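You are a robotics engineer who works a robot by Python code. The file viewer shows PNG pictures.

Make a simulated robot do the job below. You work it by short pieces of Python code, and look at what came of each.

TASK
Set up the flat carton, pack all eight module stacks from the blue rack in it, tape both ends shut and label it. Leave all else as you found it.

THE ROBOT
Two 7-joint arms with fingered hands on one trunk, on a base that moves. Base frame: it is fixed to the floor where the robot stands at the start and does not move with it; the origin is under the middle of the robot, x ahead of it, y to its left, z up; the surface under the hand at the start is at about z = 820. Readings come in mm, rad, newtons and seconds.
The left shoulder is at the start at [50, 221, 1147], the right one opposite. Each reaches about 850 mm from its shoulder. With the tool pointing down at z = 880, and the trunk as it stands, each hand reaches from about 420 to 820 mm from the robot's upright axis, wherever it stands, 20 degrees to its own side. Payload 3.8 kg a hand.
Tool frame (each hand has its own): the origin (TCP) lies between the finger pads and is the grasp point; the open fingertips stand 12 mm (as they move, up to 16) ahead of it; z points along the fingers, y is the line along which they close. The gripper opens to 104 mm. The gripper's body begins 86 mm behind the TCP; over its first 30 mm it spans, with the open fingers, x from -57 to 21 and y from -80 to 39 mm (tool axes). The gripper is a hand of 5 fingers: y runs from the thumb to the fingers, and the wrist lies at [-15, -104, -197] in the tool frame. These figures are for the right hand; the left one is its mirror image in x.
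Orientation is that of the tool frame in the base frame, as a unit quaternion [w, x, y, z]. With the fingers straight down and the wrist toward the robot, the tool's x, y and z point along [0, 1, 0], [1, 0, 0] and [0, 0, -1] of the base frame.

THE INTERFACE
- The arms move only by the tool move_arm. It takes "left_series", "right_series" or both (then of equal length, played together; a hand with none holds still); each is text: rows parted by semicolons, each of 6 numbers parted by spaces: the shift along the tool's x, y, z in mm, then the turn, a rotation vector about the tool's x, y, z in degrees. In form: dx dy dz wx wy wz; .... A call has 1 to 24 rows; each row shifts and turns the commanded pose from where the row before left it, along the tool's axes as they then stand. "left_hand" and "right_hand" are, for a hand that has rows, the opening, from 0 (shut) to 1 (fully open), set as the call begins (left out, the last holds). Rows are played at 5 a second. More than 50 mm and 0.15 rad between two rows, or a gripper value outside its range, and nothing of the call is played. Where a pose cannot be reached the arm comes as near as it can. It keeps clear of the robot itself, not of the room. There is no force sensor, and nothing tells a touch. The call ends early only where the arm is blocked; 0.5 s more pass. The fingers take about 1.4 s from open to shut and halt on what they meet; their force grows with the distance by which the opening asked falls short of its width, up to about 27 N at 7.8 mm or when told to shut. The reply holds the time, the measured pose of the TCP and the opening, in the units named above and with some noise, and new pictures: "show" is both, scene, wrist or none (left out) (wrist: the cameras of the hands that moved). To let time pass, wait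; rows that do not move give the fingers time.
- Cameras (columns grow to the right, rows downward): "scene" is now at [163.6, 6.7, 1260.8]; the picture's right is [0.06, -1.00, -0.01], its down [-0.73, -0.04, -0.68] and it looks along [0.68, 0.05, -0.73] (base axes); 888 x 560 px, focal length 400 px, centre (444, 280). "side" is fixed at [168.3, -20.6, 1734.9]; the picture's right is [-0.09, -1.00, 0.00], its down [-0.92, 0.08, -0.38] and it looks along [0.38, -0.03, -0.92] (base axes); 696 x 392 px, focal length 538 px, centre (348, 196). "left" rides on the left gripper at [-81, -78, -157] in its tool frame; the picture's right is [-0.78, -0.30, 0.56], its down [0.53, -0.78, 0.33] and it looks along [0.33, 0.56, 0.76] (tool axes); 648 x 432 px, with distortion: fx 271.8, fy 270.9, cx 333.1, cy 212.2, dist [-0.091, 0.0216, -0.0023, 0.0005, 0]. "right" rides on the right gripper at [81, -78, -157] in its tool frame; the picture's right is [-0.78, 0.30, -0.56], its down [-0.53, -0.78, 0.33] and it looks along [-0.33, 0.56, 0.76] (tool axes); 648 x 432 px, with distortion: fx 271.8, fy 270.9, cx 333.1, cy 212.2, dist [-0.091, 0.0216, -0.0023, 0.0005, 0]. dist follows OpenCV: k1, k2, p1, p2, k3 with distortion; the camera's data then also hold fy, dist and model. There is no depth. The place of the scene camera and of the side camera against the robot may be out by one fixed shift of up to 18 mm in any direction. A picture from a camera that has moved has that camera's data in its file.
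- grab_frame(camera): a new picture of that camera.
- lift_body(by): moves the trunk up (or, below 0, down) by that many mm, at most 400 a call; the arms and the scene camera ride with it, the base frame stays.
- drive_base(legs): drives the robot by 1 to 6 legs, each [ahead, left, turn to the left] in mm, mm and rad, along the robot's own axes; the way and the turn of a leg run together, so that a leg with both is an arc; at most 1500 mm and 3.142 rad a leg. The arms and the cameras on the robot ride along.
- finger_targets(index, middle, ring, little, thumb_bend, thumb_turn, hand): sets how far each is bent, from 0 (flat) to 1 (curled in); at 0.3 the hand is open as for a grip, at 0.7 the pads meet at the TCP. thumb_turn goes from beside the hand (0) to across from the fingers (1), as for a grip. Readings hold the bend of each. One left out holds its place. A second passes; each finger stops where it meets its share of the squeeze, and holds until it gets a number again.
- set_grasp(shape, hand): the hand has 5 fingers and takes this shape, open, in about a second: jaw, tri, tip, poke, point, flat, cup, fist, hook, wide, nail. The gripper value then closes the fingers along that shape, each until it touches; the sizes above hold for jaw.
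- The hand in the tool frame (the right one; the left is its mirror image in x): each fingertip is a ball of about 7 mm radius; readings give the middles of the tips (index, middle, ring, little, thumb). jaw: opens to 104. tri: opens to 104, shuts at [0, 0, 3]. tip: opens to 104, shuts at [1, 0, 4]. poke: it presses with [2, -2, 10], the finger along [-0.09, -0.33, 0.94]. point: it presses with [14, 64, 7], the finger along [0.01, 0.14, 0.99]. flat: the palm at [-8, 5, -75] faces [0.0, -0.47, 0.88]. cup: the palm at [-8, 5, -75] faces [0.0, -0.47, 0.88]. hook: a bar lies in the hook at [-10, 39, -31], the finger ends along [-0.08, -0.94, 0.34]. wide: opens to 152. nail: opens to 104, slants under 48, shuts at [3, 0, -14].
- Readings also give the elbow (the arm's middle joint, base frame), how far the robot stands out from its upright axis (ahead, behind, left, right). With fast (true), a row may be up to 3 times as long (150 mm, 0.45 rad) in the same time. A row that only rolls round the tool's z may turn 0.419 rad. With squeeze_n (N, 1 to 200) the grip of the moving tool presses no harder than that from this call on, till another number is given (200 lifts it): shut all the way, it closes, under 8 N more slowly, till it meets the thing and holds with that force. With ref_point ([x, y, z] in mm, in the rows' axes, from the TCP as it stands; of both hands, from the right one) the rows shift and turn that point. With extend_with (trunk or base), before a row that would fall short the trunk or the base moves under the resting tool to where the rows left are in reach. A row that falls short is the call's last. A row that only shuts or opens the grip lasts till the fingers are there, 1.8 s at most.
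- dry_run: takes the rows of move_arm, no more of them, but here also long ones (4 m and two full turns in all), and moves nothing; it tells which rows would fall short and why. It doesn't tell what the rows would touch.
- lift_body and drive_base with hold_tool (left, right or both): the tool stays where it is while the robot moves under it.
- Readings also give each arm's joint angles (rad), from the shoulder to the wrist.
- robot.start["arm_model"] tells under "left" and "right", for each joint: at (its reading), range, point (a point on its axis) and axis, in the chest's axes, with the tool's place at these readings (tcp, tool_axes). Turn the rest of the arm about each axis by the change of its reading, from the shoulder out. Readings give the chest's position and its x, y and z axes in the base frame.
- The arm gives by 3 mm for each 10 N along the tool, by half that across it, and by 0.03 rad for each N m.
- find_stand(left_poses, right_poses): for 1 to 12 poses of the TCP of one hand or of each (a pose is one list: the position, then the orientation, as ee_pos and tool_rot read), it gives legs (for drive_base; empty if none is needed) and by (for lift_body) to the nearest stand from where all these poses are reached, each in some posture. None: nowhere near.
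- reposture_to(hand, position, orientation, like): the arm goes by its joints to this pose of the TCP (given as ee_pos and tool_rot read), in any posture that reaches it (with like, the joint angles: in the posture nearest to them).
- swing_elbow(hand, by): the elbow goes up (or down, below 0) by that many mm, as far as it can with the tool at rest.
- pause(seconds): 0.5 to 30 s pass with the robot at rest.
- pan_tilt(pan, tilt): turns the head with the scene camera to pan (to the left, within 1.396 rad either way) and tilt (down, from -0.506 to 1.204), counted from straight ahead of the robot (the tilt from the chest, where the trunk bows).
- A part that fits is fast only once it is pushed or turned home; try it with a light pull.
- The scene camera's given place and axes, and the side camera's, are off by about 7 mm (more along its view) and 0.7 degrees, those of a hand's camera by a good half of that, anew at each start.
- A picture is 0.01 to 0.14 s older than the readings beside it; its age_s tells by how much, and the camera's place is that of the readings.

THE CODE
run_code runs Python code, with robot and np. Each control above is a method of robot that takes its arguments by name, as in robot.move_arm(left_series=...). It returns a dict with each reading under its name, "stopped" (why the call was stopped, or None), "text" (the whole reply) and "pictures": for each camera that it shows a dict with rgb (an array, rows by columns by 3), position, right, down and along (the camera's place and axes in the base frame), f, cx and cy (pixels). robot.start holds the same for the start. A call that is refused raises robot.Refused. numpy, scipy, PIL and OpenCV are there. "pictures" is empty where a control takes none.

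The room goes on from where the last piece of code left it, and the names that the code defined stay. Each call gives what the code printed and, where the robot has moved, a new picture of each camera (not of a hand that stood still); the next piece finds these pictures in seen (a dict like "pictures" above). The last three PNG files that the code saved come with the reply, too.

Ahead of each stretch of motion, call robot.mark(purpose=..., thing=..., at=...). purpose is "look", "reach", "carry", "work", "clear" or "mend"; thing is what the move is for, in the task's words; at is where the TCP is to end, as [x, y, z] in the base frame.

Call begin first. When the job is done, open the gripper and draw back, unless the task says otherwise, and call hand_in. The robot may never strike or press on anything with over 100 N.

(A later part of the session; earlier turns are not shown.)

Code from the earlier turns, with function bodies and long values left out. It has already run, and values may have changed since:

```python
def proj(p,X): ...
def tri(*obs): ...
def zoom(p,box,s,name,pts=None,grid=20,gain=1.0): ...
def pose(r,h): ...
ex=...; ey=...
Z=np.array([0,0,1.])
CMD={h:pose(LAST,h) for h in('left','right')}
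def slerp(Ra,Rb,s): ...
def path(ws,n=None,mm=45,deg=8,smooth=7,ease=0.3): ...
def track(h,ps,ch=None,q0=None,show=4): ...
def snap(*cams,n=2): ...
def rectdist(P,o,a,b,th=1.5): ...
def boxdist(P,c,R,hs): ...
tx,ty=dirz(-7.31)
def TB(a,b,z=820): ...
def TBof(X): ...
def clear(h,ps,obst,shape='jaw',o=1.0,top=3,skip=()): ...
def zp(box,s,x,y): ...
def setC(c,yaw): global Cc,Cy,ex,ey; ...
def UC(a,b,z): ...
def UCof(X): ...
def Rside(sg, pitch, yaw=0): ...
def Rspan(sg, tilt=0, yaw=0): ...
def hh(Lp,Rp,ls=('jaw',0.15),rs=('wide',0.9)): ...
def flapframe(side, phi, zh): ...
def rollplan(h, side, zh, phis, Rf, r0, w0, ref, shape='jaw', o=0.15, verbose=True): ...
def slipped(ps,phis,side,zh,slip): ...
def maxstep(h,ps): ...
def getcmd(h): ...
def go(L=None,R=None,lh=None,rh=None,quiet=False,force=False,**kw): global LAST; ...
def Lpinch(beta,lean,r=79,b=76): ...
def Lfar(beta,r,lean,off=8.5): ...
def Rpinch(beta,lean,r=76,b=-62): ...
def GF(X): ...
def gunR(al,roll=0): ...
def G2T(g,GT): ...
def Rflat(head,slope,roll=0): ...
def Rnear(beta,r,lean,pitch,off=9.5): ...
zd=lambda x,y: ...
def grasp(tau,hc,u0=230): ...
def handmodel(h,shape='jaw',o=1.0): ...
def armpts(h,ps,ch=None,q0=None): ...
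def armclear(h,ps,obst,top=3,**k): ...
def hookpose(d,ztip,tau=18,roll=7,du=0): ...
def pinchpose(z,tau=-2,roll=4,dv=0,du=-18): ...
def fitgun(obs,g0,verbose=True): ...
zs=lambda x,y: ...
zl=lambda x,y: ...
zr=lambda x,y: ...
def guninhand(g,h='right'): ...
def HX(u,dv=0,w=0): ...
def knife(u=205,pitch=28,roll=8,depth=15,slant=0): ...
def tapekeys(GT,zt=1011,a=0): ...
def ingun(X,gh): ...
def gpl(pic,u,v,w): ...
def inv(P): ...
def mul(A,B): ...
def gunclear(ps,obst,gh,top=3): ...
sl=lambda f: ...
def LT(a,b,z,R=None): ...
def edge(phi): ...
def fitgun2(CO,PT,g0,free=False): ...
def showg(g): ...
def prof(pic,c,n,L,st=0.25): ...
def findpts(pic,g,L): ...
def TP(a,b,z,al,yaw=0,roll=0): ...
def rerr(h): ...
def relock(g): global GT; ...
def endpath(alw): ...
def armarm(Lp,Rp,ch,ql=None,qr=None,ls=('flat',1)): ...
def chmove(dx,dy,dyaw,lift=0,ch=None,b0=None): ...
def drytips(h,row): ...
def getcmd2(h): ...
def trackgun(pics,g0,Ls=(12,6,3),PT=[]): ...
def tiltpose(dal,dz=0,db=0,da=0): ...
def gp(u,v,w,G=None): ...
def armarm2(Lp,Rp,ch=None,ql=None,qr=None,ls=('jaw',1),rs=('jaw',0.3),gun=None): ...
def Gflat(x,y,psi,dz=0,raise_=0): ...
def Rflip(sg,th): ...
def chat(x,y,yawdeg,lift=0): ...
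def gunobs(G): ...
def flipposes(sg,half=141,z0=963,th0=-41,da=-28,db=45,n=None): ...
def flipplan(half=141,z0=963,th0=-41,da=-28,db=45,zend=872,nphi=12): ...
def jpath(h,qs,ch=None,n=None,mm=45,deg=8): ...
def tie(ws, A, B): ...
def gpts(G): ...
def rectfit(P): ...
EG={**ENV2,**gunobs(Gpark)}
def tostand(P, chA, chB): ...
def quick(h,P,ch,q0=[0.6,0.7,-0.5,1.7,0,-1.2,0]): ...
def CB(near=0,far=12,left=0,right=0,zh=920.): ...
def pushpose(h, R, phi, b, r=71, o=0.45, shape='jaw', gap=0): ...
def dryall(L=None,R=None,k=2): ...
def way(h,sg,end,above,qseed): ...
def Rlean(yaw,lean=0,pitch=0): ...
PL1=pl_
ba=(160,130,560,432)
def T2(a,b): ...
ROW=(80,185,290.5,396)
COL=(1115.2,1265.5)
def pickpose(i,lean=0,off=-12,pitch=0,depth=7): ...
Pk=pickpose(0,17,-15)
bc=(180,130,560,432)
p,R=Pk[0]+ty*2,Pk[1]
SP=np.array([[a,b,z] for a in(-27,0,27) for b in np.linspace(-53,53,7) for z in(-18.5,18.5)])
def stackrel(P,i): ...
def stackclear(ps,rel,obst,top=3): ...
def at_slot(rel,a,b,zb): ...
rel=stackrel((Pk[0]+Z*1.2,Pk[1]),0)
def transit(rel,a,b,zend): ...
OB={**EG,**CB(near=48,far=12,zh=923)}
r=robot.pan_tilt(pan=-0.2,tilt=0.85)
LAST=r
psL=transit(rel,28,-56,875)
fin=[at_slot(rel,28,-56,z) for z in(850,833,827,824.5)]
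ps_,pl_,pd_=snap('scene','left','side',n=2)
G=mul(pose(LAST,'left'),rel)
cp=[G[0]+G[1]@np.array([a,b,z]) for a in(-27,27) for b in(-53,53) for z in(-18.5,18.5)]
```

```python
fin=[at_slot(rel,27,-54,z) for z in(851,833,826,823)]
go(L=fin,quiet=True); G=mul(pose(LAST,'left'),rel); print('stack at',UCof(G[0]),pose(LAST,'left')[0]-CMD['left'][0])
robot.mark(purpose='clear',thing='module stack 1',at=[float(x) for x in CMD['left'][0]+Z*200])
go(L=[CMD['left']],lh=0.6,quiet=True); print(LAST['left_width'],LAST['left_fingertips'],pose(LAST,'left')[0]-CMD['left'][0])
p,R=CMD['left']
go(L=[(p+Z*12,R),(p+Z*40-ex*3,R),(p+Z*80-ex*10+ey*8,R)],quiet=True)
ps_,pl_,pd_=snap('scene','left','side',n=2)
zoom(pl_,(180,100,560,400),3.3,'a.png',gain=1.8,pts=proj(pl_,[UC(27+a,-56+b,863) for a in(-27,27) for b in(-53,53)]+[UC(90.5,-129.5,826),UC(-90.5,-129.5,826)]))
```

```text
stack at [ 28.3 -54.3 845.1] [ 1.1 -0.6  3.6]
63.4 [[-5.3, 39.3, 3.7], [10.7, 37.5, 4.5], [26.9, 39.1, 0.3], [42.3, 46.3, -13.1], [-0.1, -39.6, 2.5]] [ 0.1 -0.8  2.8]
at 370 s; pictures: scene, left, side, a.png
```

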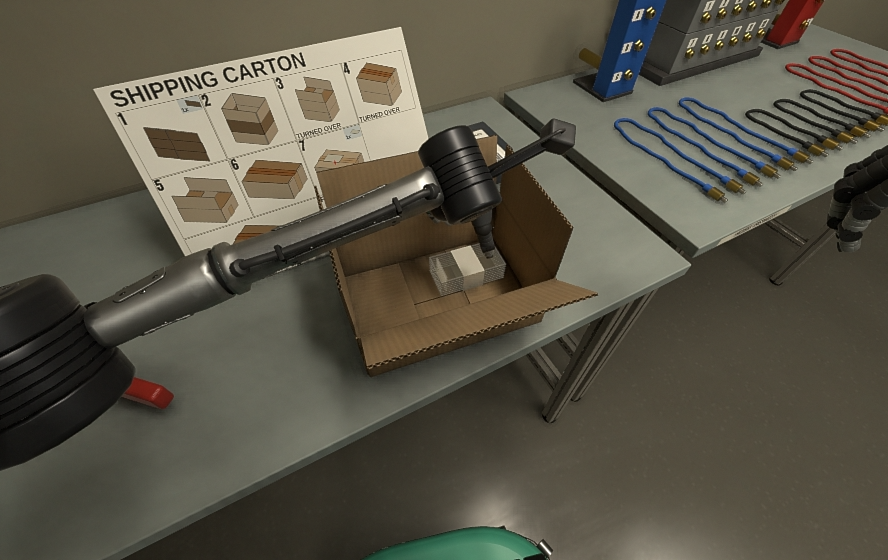

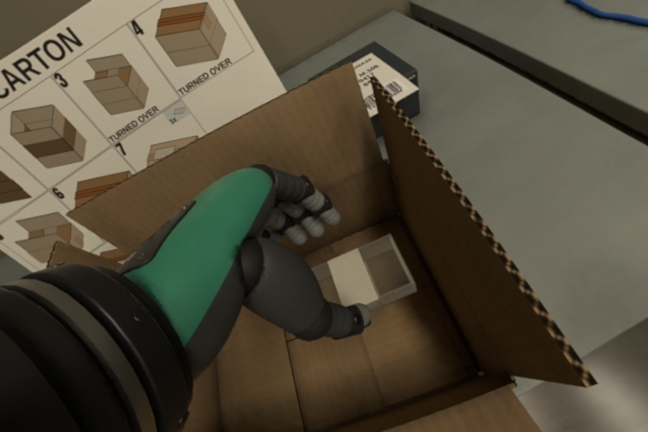

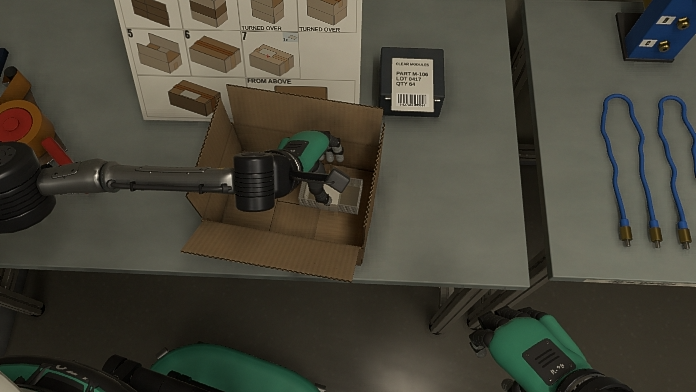

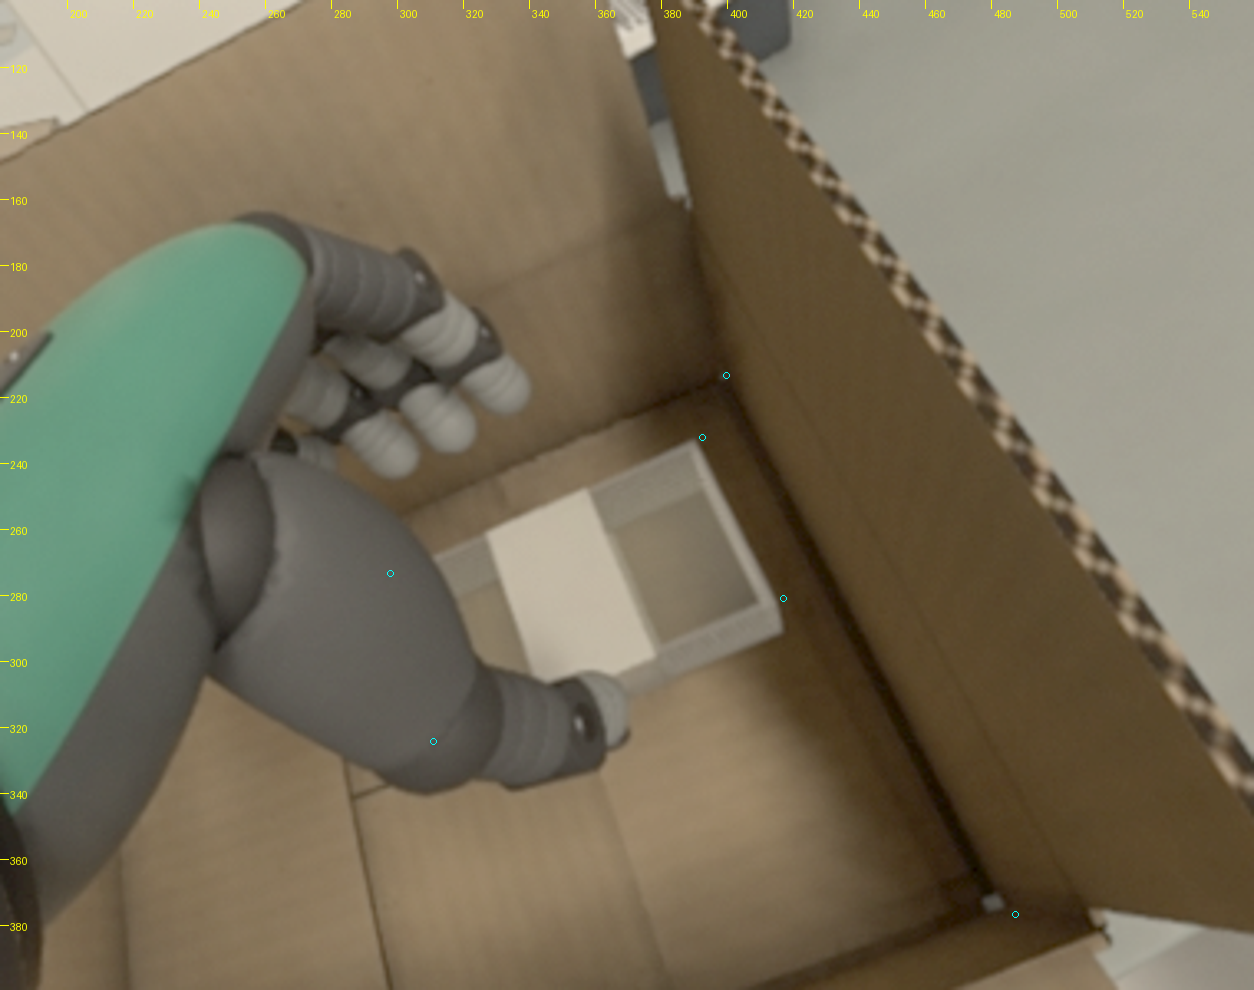

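```python
def reach(i,lean=0,off=-12,pitch=0):
    Pk=pickpose(i,lean,off,pitch); S=CMD['left']; a,b,z=UCof(S[0]); tb=COL[i%2]
    ws=[S,(UC(5,max(b+15,20),1035),slerp(S[1],Pk[1],.15)),(UC(15,130,1052),slerp(S[1],Pk[1],.3)),(UC(20,230,1045),slerp(S[1],Pk[1],.4)),(TB((ROW[i//2]+170)/2,(tb+700)/2+30,1000),slerp(S[1],Pk[1],.8)),(Pk[0]+Z*62-ty*25,Pk[1]),(Pk[0]+Z*35,Pk[1]),Pk]
    return Pk,path(ws,smooth=10)
def pick(i,lean=0,off=-12,pitch=0,nm=None):
    Pk,ps=reach(i,lean,off,pitch)
    print(len(ps),track('left',ps,show=0)[1:]); clear('left',ps[:-3],OB,'jaw',0.75); armclear('left',ps,OB)
    robot.mark(purpose='reach',thing='module stack %d in the blue rack'%(nm or i+1),at=[float(x) for x in Pk[0]])
    go(L=ps,lh=0.75,quiet=True)
    P=pose(LAST,'left'); print('err',TBof(P[0])[0]-TBof(Pk[0])[0]); return Pk
def grip(i,nm=None,slot=None):
    global rel
    go(L=[CMD['left']],lh=0.0,quiet=True); P=pose(LAST,'left'); rel=stackrel(P,i)
    print('grip',LAST['left_width'],LAST['left_fingertips'],'err',(P[0]-CMD['left'][0]).round(1))
    assert 40<LAST['left_width']<52
    robot.mark(purpose='carry',thing='module stack %d into the carton'%(nm or i+1),at=[float(x) for x in at_slot(rel,*slot)[0]])
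    p,R=CMD['left']; return [(p+Z*z,R) for z in(8,28,56)]
Pk=pick(1)
pl_=snap('left',n=2); cp=[TB(ROW[0]+a,COL[1]+b,884) for a in(-27,27) for b in(-53,-17,17,53)]
zoom(pl_,(180,130,560,432),3.3,'a.png',gain=1.6,pts=proj(pl_,cp))
```

```text
27 (np.float64(0.004159000332229187), np.float64(0.08055291528195463))
left clear: [((22, 'ring', 0), 'farF'), ((23, 'ring', 5), 'leftF'), ((30, 'ring', 0), 'farW')]
left arm clear: [((80, 7, 0), 'leftF'), ((115, 7, 0), 'nearF'), ((142, 9, 26), 'rack')]
err [ 1.1 -1.3  0.3]
at 376 s; pictures: scene, left, side, a.png
```

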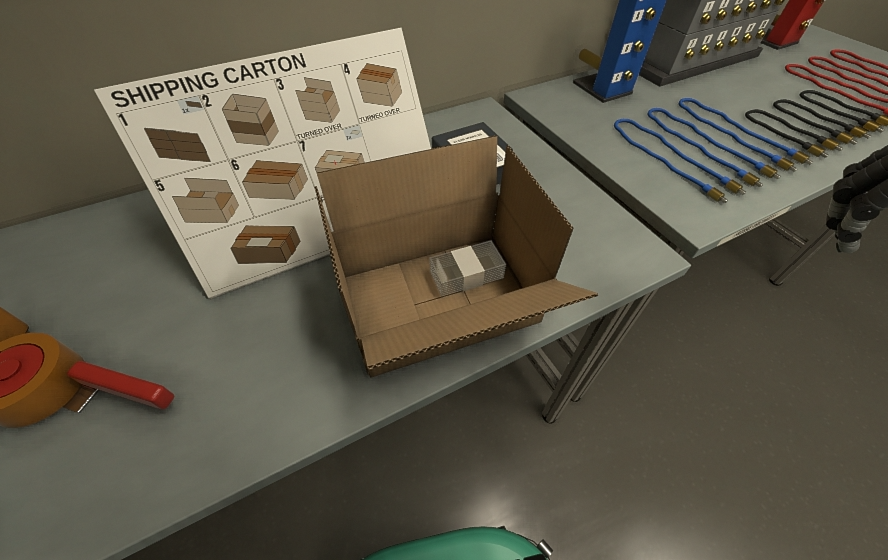

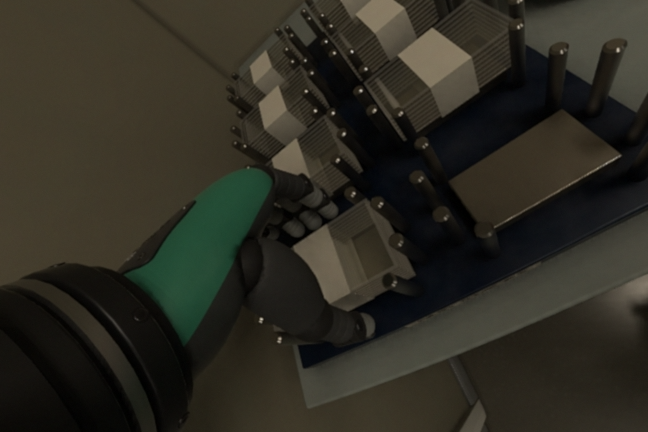

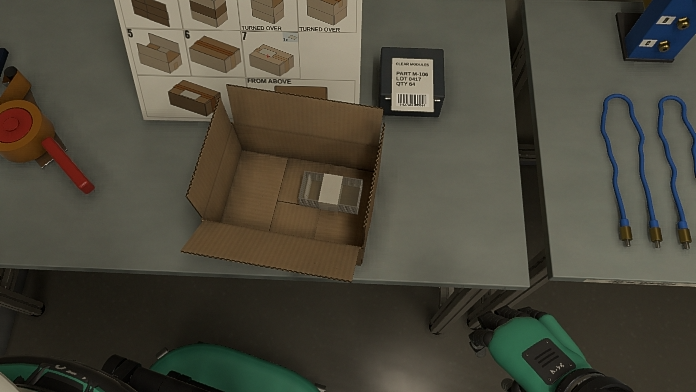

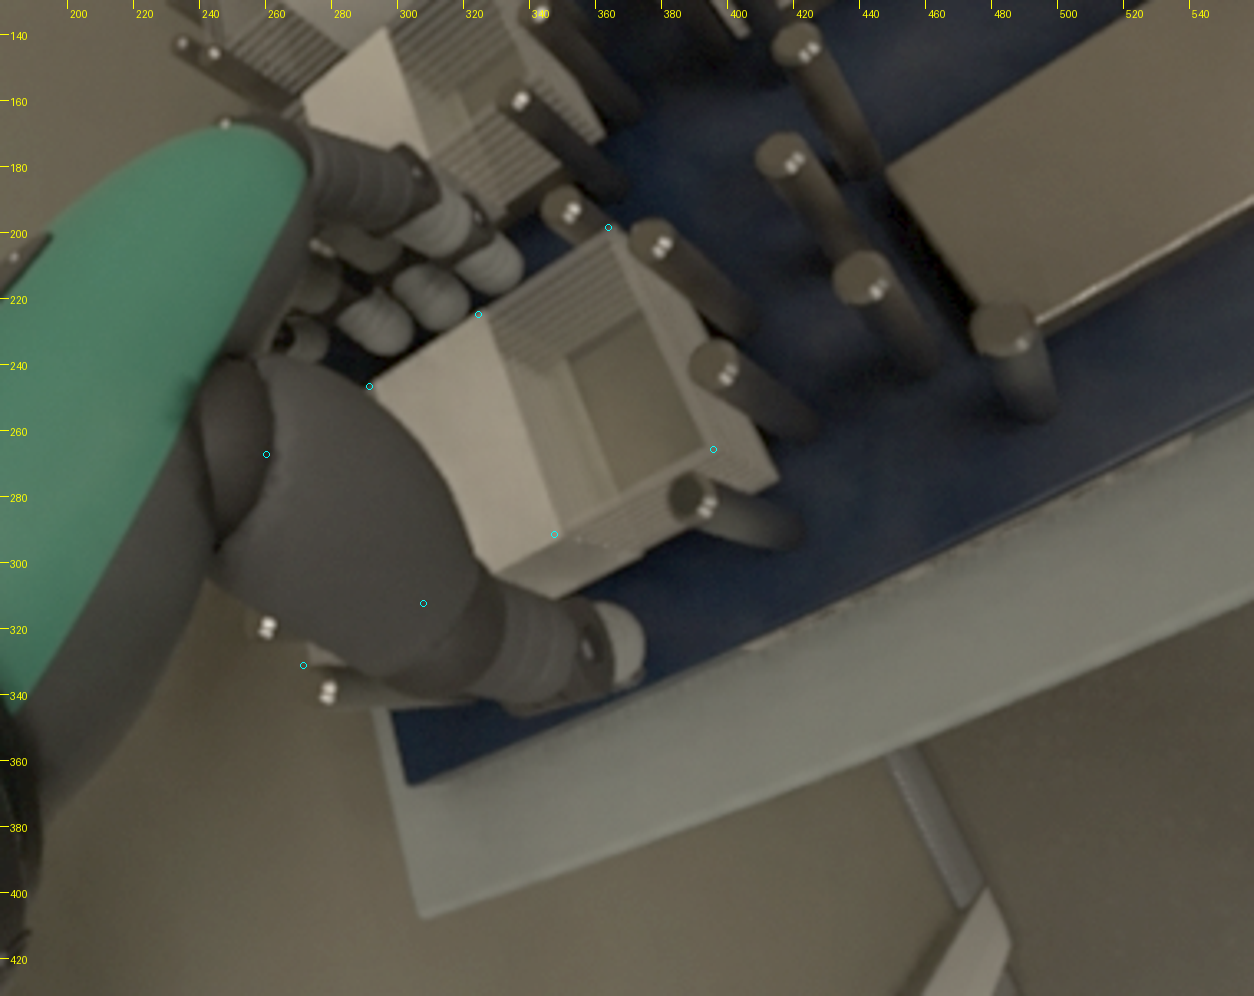

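```python
def transit(rel,a,b,zend,lift):
    P=at_slot(rel,a,b,zend); S=lift[-1]; ta,tb,_=TBof(S[0])[0]
    ws=[S,(S[0]+Z*25-ty*12,S[1]),(TB((ta+230)/2,(tb+640)/2,1025),slerp(S[1],P[1],.4)),at_slot(rel,25,215,1038),at_slot(rel,(25+a)/2,65 if b<0 else 72,1036)]
    ws+=[at_slot(rel,a*.75,b+8 if b<0 else b-4,960 if b<0 else 985),at_slot(rel,a-(4 if a>0 else 0),b,zend+40),P]
    return lift+path(ws,smooth=12)
up=grip(1,slot=(27,60,826))
psL=transit(rel,27,60,832,up); print(len(psL),track('left',psL,show=0)[1:])
stackclear(psL[3:],rel,OB); clear('left',psL[3:]+[at_slot(rel,27,60,825)],OB,'jaw',0.58,top=4); armclear('left',psL+[at_slot(rel,27,60,825)],OB)
```

```text
grip 47.7 [[-6.3, 31.7, 4.0], [10.9, 30.9, 4.2], [27.0, 31.6, -0.8], [42.0, 28.9, -12.8], [-1.0, -33.0, 3.2]] err [ 0.6 -0.7  0.3]
30 (np.float64(0.003746251363898894), np.float64(0.11028302181266669))
stack clear: [((12, 20), 'leftF'), ((12, 26), 'table'), ((16, 26), 'leftW')]
left clear: [((2, 'mid', 26), 'farW'), ((5, 'mid', 25), 'farF'), ((19, 'wrist', 27), 'leftF'), ((23, 'mid', 27), 'table')]
left arm clear: [((12, 8, 30), 'leftF'), ((53, 9, 30), 'nearF'), ((77, 9, 30), 'nearW')]
at 378 s; pictures: scene, left, side
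```

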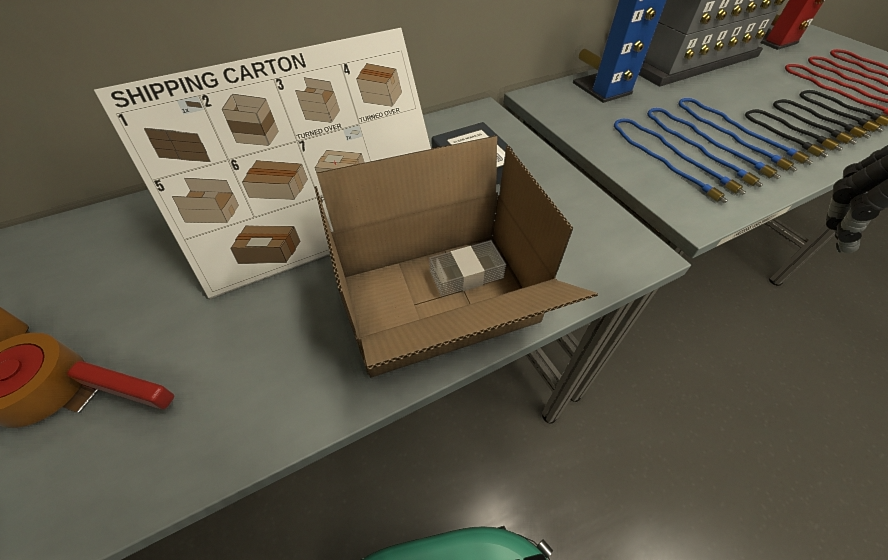

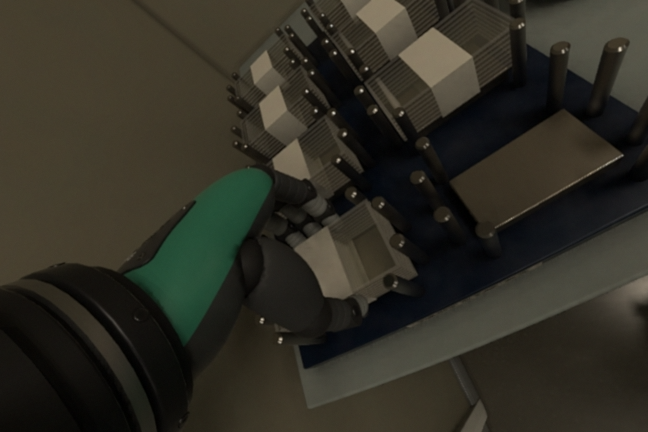

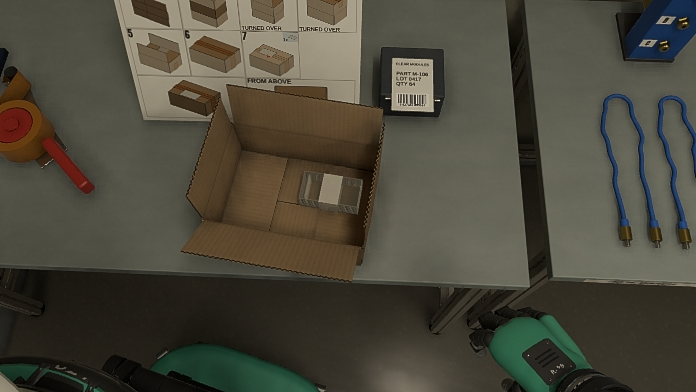

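```python
def transit(rel,a,b,zend,lift):
    P=at_slot(rel,a,b,zend); S=lift[-1]; ta,tb,_=TBof(S[0])[0]
    ws=[S,(S[0]+Z*25-ty*12,S[1]),(TB((ta+230)/2,(tb+640)/2,1025),slerp(S[1],P[1],.4)),at_slot(rel,25,215,1040),at_slot(rel,(25+a)/2,60 if b<0 else 52,1040)]
    ws+=[at_slot(rel,a*.75,b+8 if b<0 else 48,960 if b<0 else 990),at_slot(rel,a-(4 if a>0 else 0),b,zend+55),P]
    return lift+path(ws,smooth=12)
def setdown(a,b,zb,nm,o=0.6):
    # the last millimetres, with the arm's standing error taken off
    e=pose(LAST,'left')[0]-CMD['left'][0]; P=at_slot(rel,a,b,zb); T=(P[0]-e,P[1])
    go(L=[(T[0]+Z*2,T[1]),(T[0]-Z*0.8,T[1])],quiet=True); G=mul(pose(LAST,'left'),rel); print('err before',e.round(1),'stack at',UCof(G[0]-Z*18.5))
    robot.mark(purpose='clear',thing='module stack %d'%nm,at=[float(x) for x in CMD['left'][0]+Z*200])
    go(L=[CMD['left']],lh=o,quiet=True); print(LAST['left_width'],LAST['left_fingertips'])
    p,R=CMD['left']; a_,b_,_=UCof(p)
    go(L=[(p+Z*12,R),(p+Z*40-ex*a_*.1,R),(p+Z*80-ex*a_*.35+ey*(8 if b_<0 else -4),R)],quiet=True)
psL=transit(rel,26,63,832,up); stackclear(psL[3:],rel,OB)
go(L=psL,quiet=True); print(UCof(mul(pose(LAST,'left'),rel)[0]-Z*18.5),LAST['left_elbow'])
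setdown(27.5,61,826,2)
```

```text
stack clear: [((12, 26), 'table'), ((13, 26), 'leftW'), ((15, 24), 'leftF')]
[ 24.8  62.8 832.3] [484.3, 464.6, 1066.6]
err before [-1.2  0.1  0.3] stack at [ 29.   60.9 828.2]
63.7 [[-6.0, 38.3, 3.7], [11.3, 38.1, 4.4], [26.5, 38.6, 0.5], [41.9, 41.4, -12.8], [-0.3, -41.0, 3.4]]
at 389 s; pictures: scene, left, side
```

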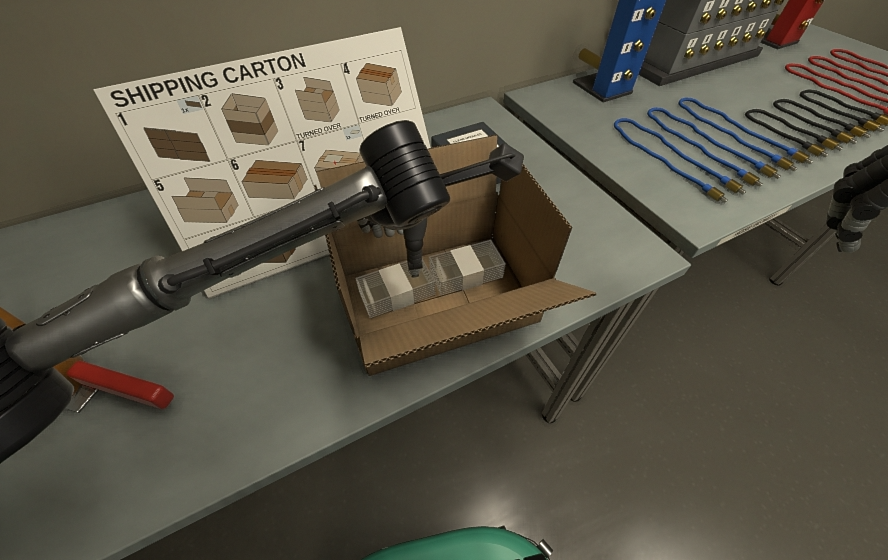

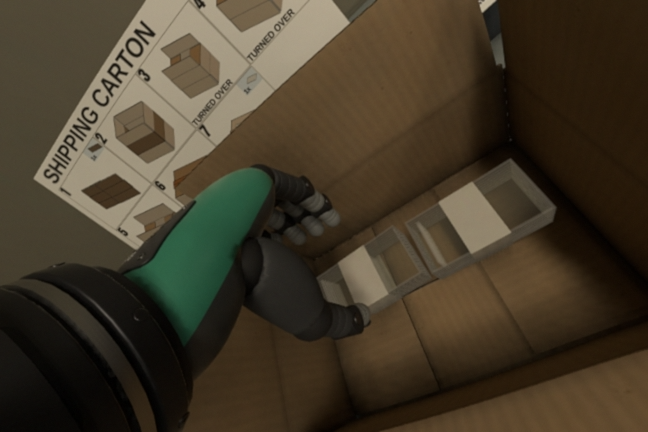

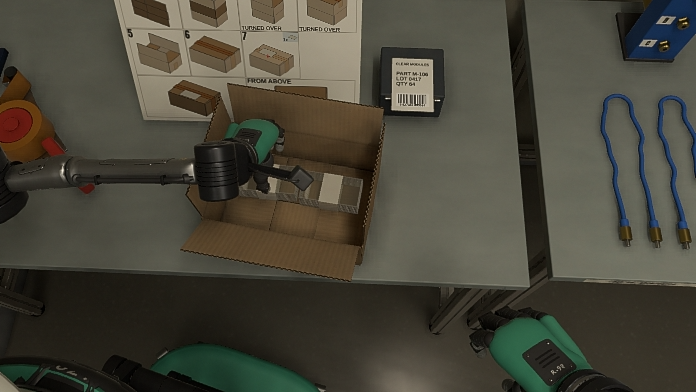

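```python
def reach(i,lean=0,off=-12,pitch=0):
    Pk=pickpose(i,lean,off,pitch); S=CMD['left']; a,b,z=UCof(S[0]); tb=COL[i%2]
    ws=[S,(UC(a*.5,20 if b<0 else 45,1038),slerp(S[1],Pk[1],.15)),(UC(15,130,1054),slerp(S[1],Pk[1],.3)),(UC(25,230,1045),slerp(S[1],Pk[1],.4)),(TB((ROW[i//2]+170)/2,(tb+700)/2+30,1000),slerp(S[1],Pk[1],.8)),(Pk[0]+Z*62-ty*25,Pk[1]),(Pk[0]+Z*35,Pk[1]),Pk]
    return Pk,path(ws,smooth=10)
Pk=pick(2,12,-14)
pl_,pd_,ps_=snap('left','side','scene',n=3); cp=[TB(ROW[1]+a,COL[0]+b,884) for a in(-27,27) for b in(-53,-17,17,53)]
zoom(pl_,(180,130,560,432),3,'a.png',gain=1.6,pts=proj(pl_,cp))
def cartonpts(): return [UC(-160,126,984),UC(-160,-126,984),UC(86,131,1013),UC(-86,131,1013),UC(86,-131,1013),UC(-86,-131,1013),UC(111,125,1014),UC(111,-125,1014)]
def toppts(a,b,z): return [UC(a+da,b+db,z) for da in(-27,27) for db in(-17,17)]
zoom(pd_,(160,70,400,300),5,'b.png',gain=1.6,pts=proj(pd_,cartonpts()+toppts(27,-53,864)+toppts(29,61,864)))
```

```text
21 (np.float64(0.008798527125962382), np.float64(0.17005449932905403))
left clear: [((22, 'mid', 0), 'farF'), ((27, 'mid', 4), 'leftF'), ((37, 'mid', 0), 'farW')]
left arm clear: [((99, 7, 0), 'leftF'), ((126, 9, 20), 'rack'), ((133, 7, 0), 'nearF')]
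err [-0.1 -0.4  1.1]
at 394 s; pictures: scene, left, side, a.png, b.png
```

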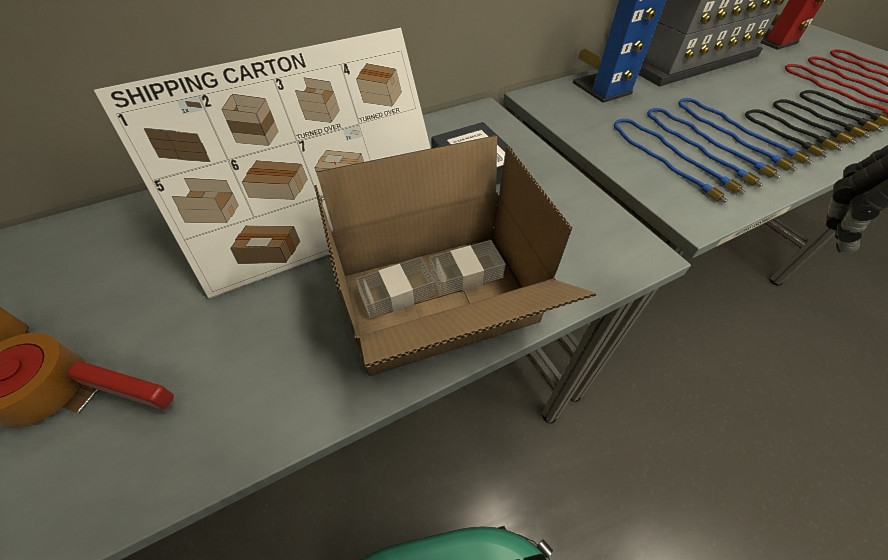

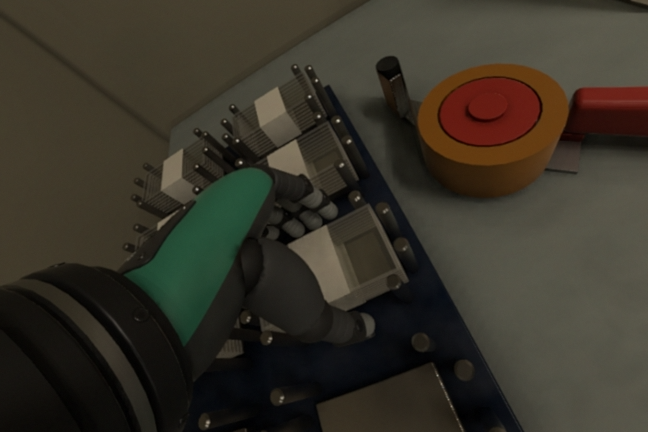

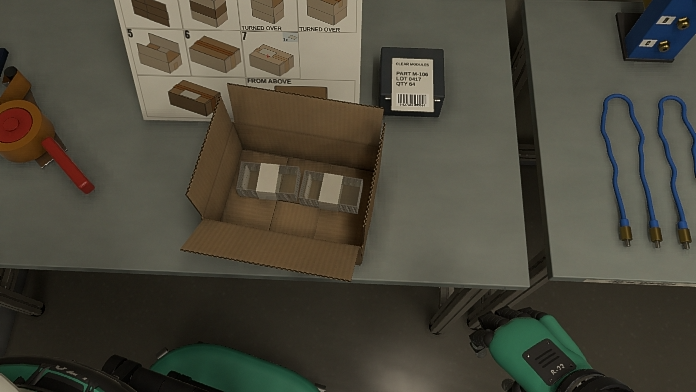

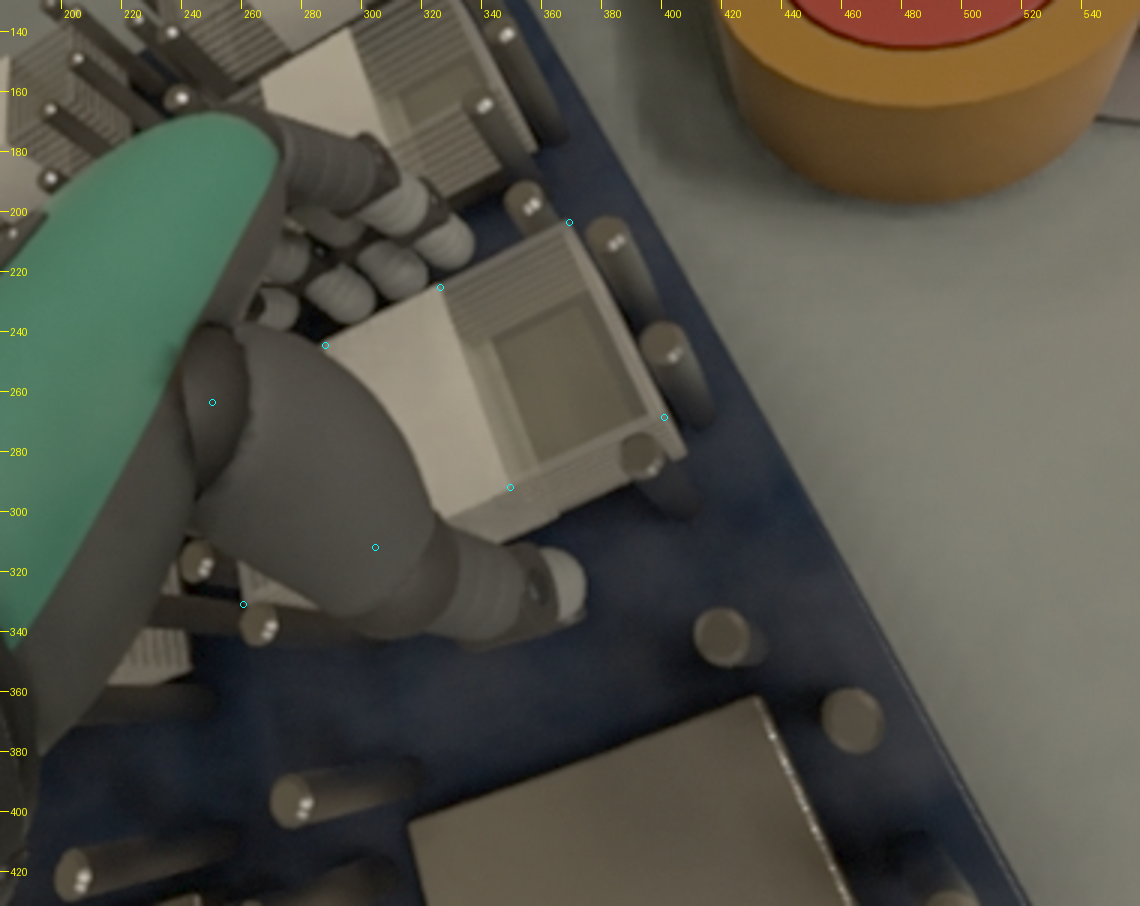

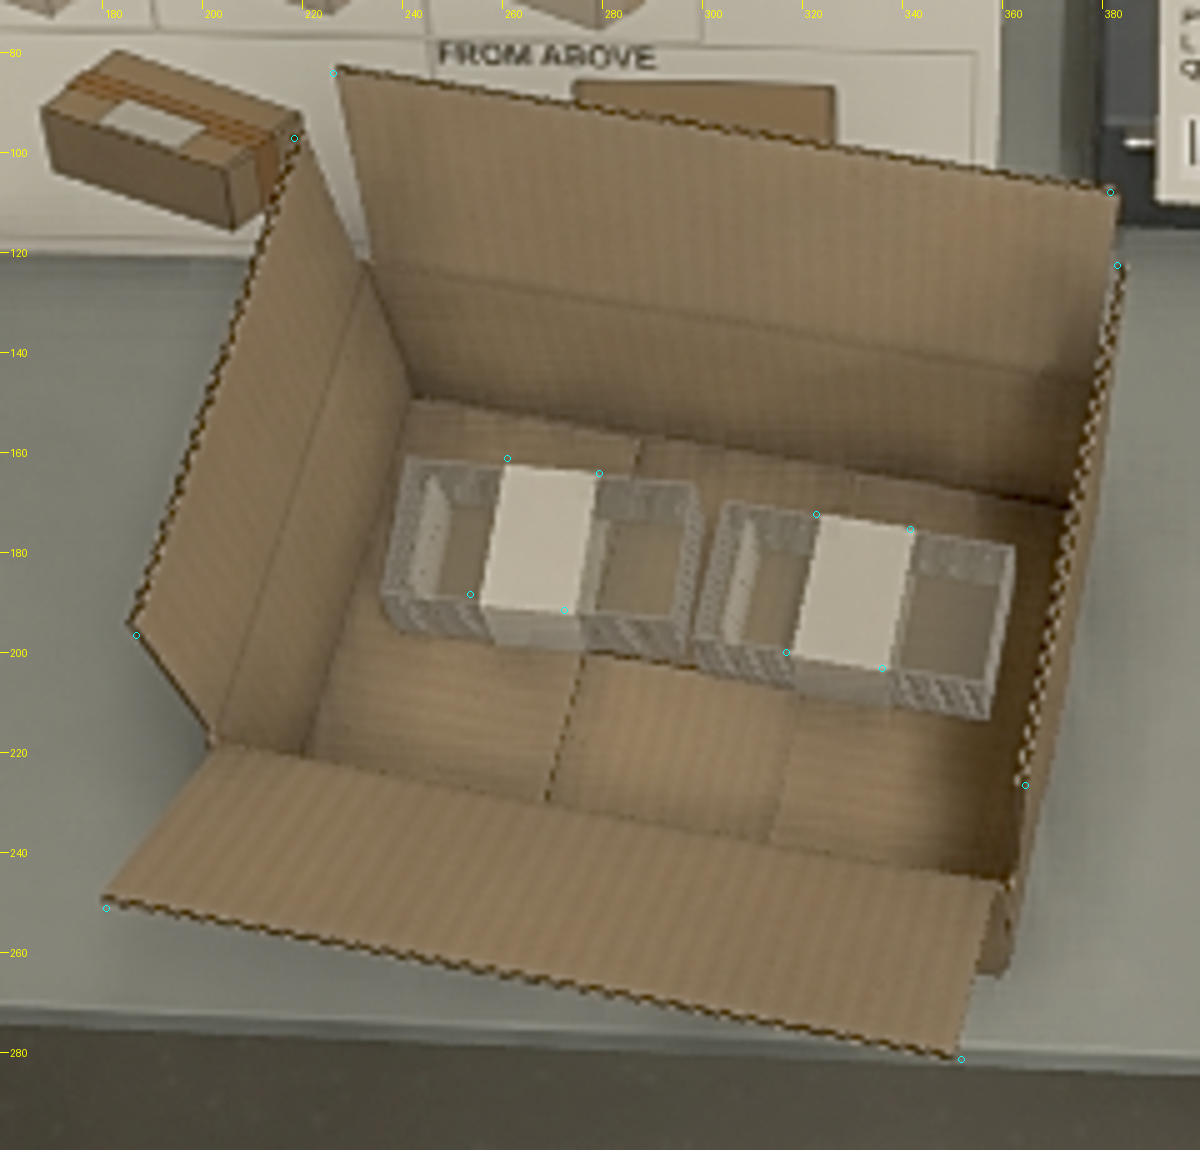

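```python
c=UC(1.5,0,0); setC(c[:2],Cy); OB={**EG,**CB(near=48,far=12,zh=923)}
up=grip(2,slot=(-33,-56,827))
psL=transit(rel,-33,-55,872,up); fin=[at_slot(rel,-33,-55,827)]
print(len(psL),track('left',psL+fin,show=0)[1:]); stackclear(psL[3:],rel,OB); clear('left',psL[3:]+fin,OB,'jaw',0.56,top=4); armclear('left',psL+fin,OB)
go(L=psL,quiet=True); print(UCof(mul(pose(LAST,'left'),rel)[0]-Z*18.5),LAST['left_elbow'])
pl_=snap('left',n=2); G=mul(pose(LAST,'left'),rel); cp=[G[0]+G[1]@np.array([a,b,z]) for a in(-27,27) for b in(-53,53) for z in(-18.5,18.5)]
zoom(pl_,(180,100,560,432),3,'a.png',gain=1.8,pts=proj(pl_,cp+toppts(25.5,-53,864)))
```

```text
grip 52.1 [[-5.4, 30.6, 3.5], [10.8, 32.5, 4.1], [28.1, 31.8, -0.1], [41.6, 29.8, -11.8], [-0.4, -36.9, 3.5]] err [ 1.  -1.2  0.3]
Traceback (most recent call last):
  File "code276", line 2, in <module>
    up=grip(2,slot=(-33,-56,827))
  File "code272", line 15, in grip
    assert 40<LAST['left_width']<52
           ^^^^^^^^^^^^^^^^^^^^^^^^
AssertionError
at 395 s; pictures: scene, left, side
```

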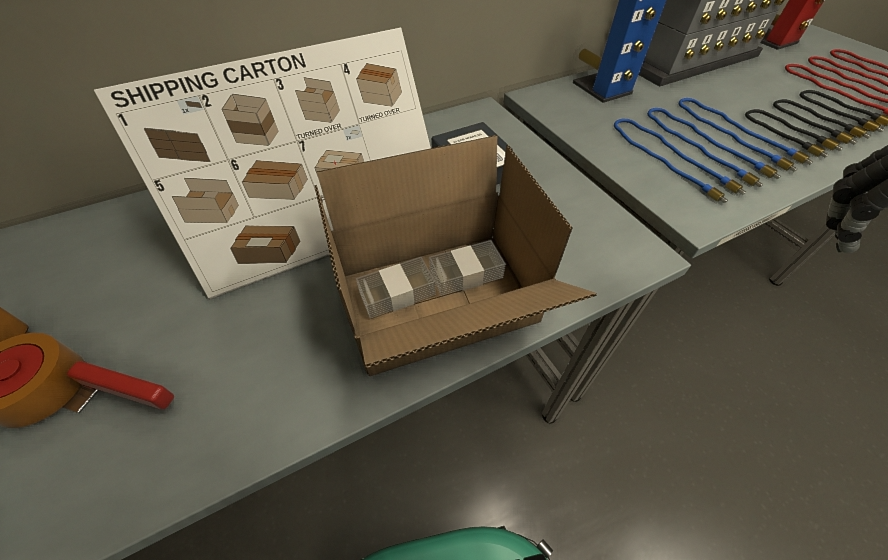

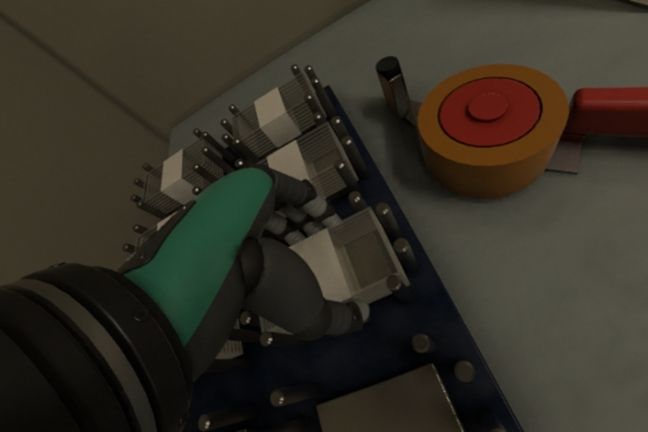

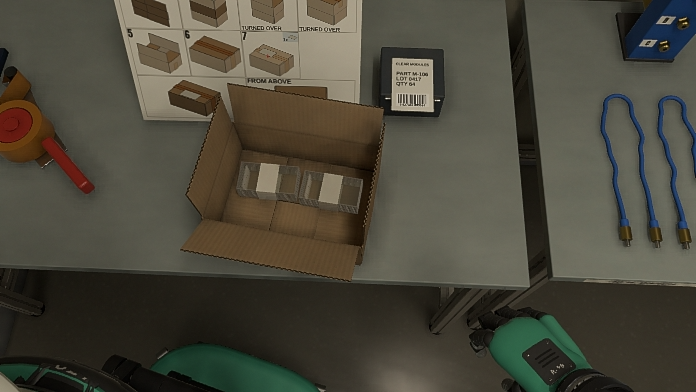

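```python
r=robot.pause(seconds=0.5); LAST=r; print(LAST['left_width'],LAST['left_fingertips'])
def afterg(i,nm,slot):
    global rel
    P=pose(LAST,'left'); rel=stackrel(P,i); T=np.array(LAST['left_fingertips']); yc=(T[:3,1].mean()+T[4,1])/2
    rel=(np.array([rel[0][0],yc+rel[0][1]*0,rel[0][2]]),rel[1]); print('rel',rel[0])
    robot.mark(purpose='carry',thing='module stack %d into the carton'%nm,at=[float(x) for x in at_slot(rel,*slot)[0]])
    p,R=CMD['left']; return [(p+Z*z,R) for z in(8,28,56)]
assert LAST['left_width']<50
up=afterg(2,3,(-33,-56,827))
psL=transit(rel,-33,-55,872,up); fin=[at_slot(rel,-33,-55,827)]
print(len(psL),track('left',psL+fin,show=0)[1:]); stackclear(psL[3:],rel,OB); clear('left',psL[3:]+fin,OB,'jaw',0.56,top=4); armclear('left',psL+fin,OB)
go(L=psL,quiet=True); print(UCof(mul(pose(LAST,'left'),rel)[0]-Z*18.5),LAST['left_elbow'],LAST['left_fingertips'])
pl_=snap('left',n=2); G=mul(pose(LAST,'left'),rel); cp=[G[0]+G[1]@np.array([a,b,z]) for a in(-27,27) for b in(-53,53) for z in(-18.5,18.5)]
zoom(pl_,(180,100,560,432),3,'a.png',gain=1.8,pts=proj(pl_,cp+toppts(25.5,-53,864)))
```

```text
44.6 [[-5.4, 30.6, 3.5], [10.9, 30.3, 4.0], [27.7, 31.3, 0.1], [41.6, 29.8, -11.8], [-1.2, -32.9, 3.1]]
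rel [16.8 -1.1  7.1]
27 (np.float64(0.007116966341951965), np.float64(0.23545660907945987))
stack clear: [((21, 23), 'rightW'), ((22, 22), 'rightF'), ((27, 16), 'leftF')]
left clear: [((4, 'thumb', 24), 'nearW'), ((6, 'wrist', 24), 'nearF'), ((17, 'cam', 24), 'rightF'), ((23, 'mid', 24), 'table')]
left arm clear: [((14, 9, 27), 'nearF'), ((39, 6, 27), 'leftF'), ((78, 9, 27), 'nearW')]
[-35.2 -55.9 873.1] [457.4, 397.8, 1064.0] [[-4.9, 30.2, 3.7], [10.9, 30.6, 4.0], [26.7, 30.3, 0.8], [42.4, 30.3, -12.1], [0.2, -33.3, 2.7]]
at 403 s; pictures: scene, left, side, a.png
```

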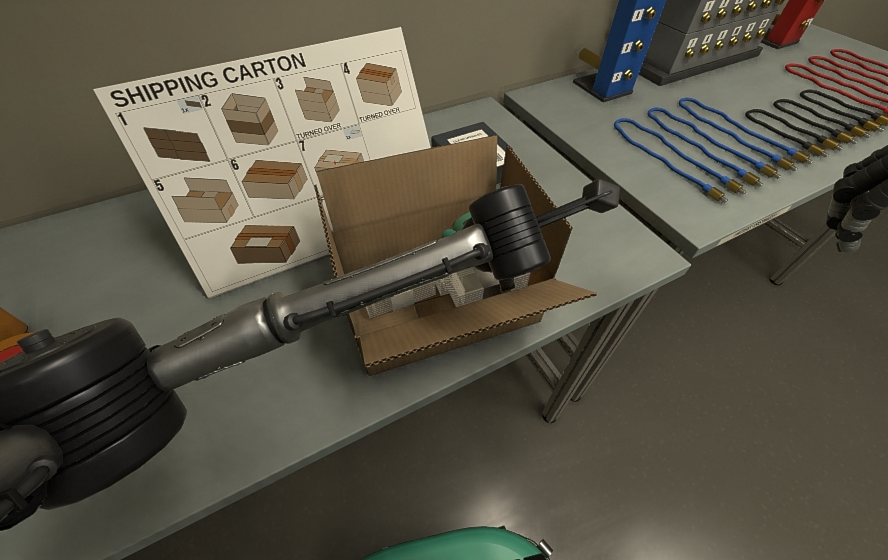

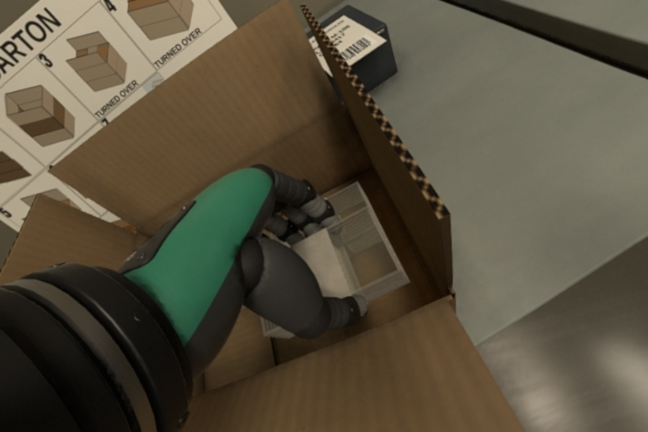

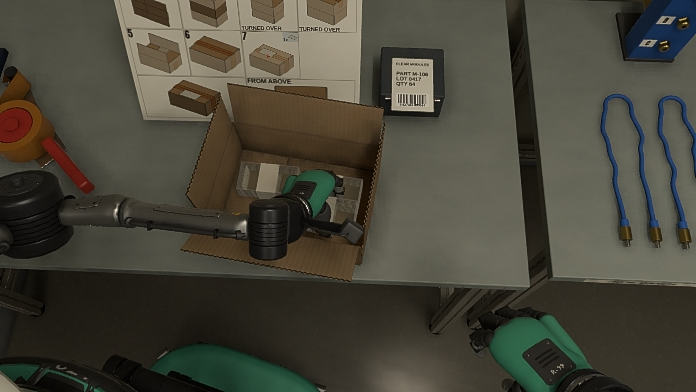

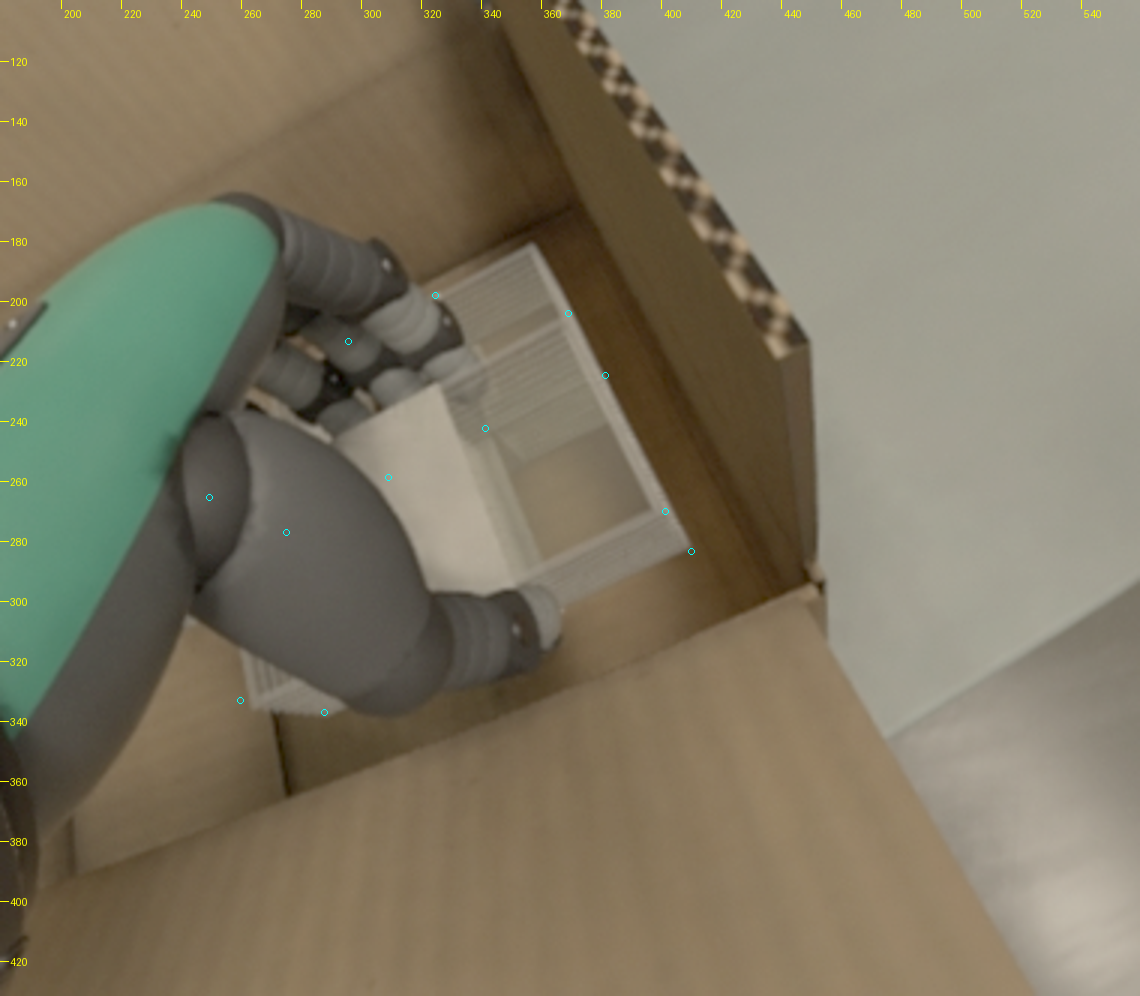

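```python
def nudge(b,zb,push=-3.5,a=-32):
    ps=[at_slot(rel,*x) for x in((a-1,b,zb+30),(a,b,zb+25),(a+9,b,zb+25),(a+19,b,zb+25),(push,b,zb+25),(push,b,zb+25),(a+12,b,zb+25),(a,b,zb+23))]
    go(L=ps,quiet=True)
nudge(-54,827)
pl_,pd_=snap('left','side',n=2); print(UCof(mul(pose(LAST,'left'),rel)[0]-Z*18.5),LAST['left_fingertips'])
zoom(pl_,(180,100,560,432),3,'a.png',gain=1.8,pts=proj(pl_,[UC(49+da,-53+db,864) for da in(-27,27) for db in(-53,-17,17)]+[UC(90.5,-129.5,826)]))
zoom(pd_,(160,70,400,300),5,'b.png',gain=1.6,pts=proj(pd_,cartonpts()+toppts(49,-53,864)+toppts(25,61,864)))
```

```text
[-31.  -52.8 851.4] [[-6.0, 31.3, 4.0], [10.9, 30.6, 4.0], [27.5, 30.0, 0.3], [41.0, 29.1, -12.4], [-0.8, -33.6, 2.7]]
at 405 s; pictures: scene, left, side, a.png, b.png
```

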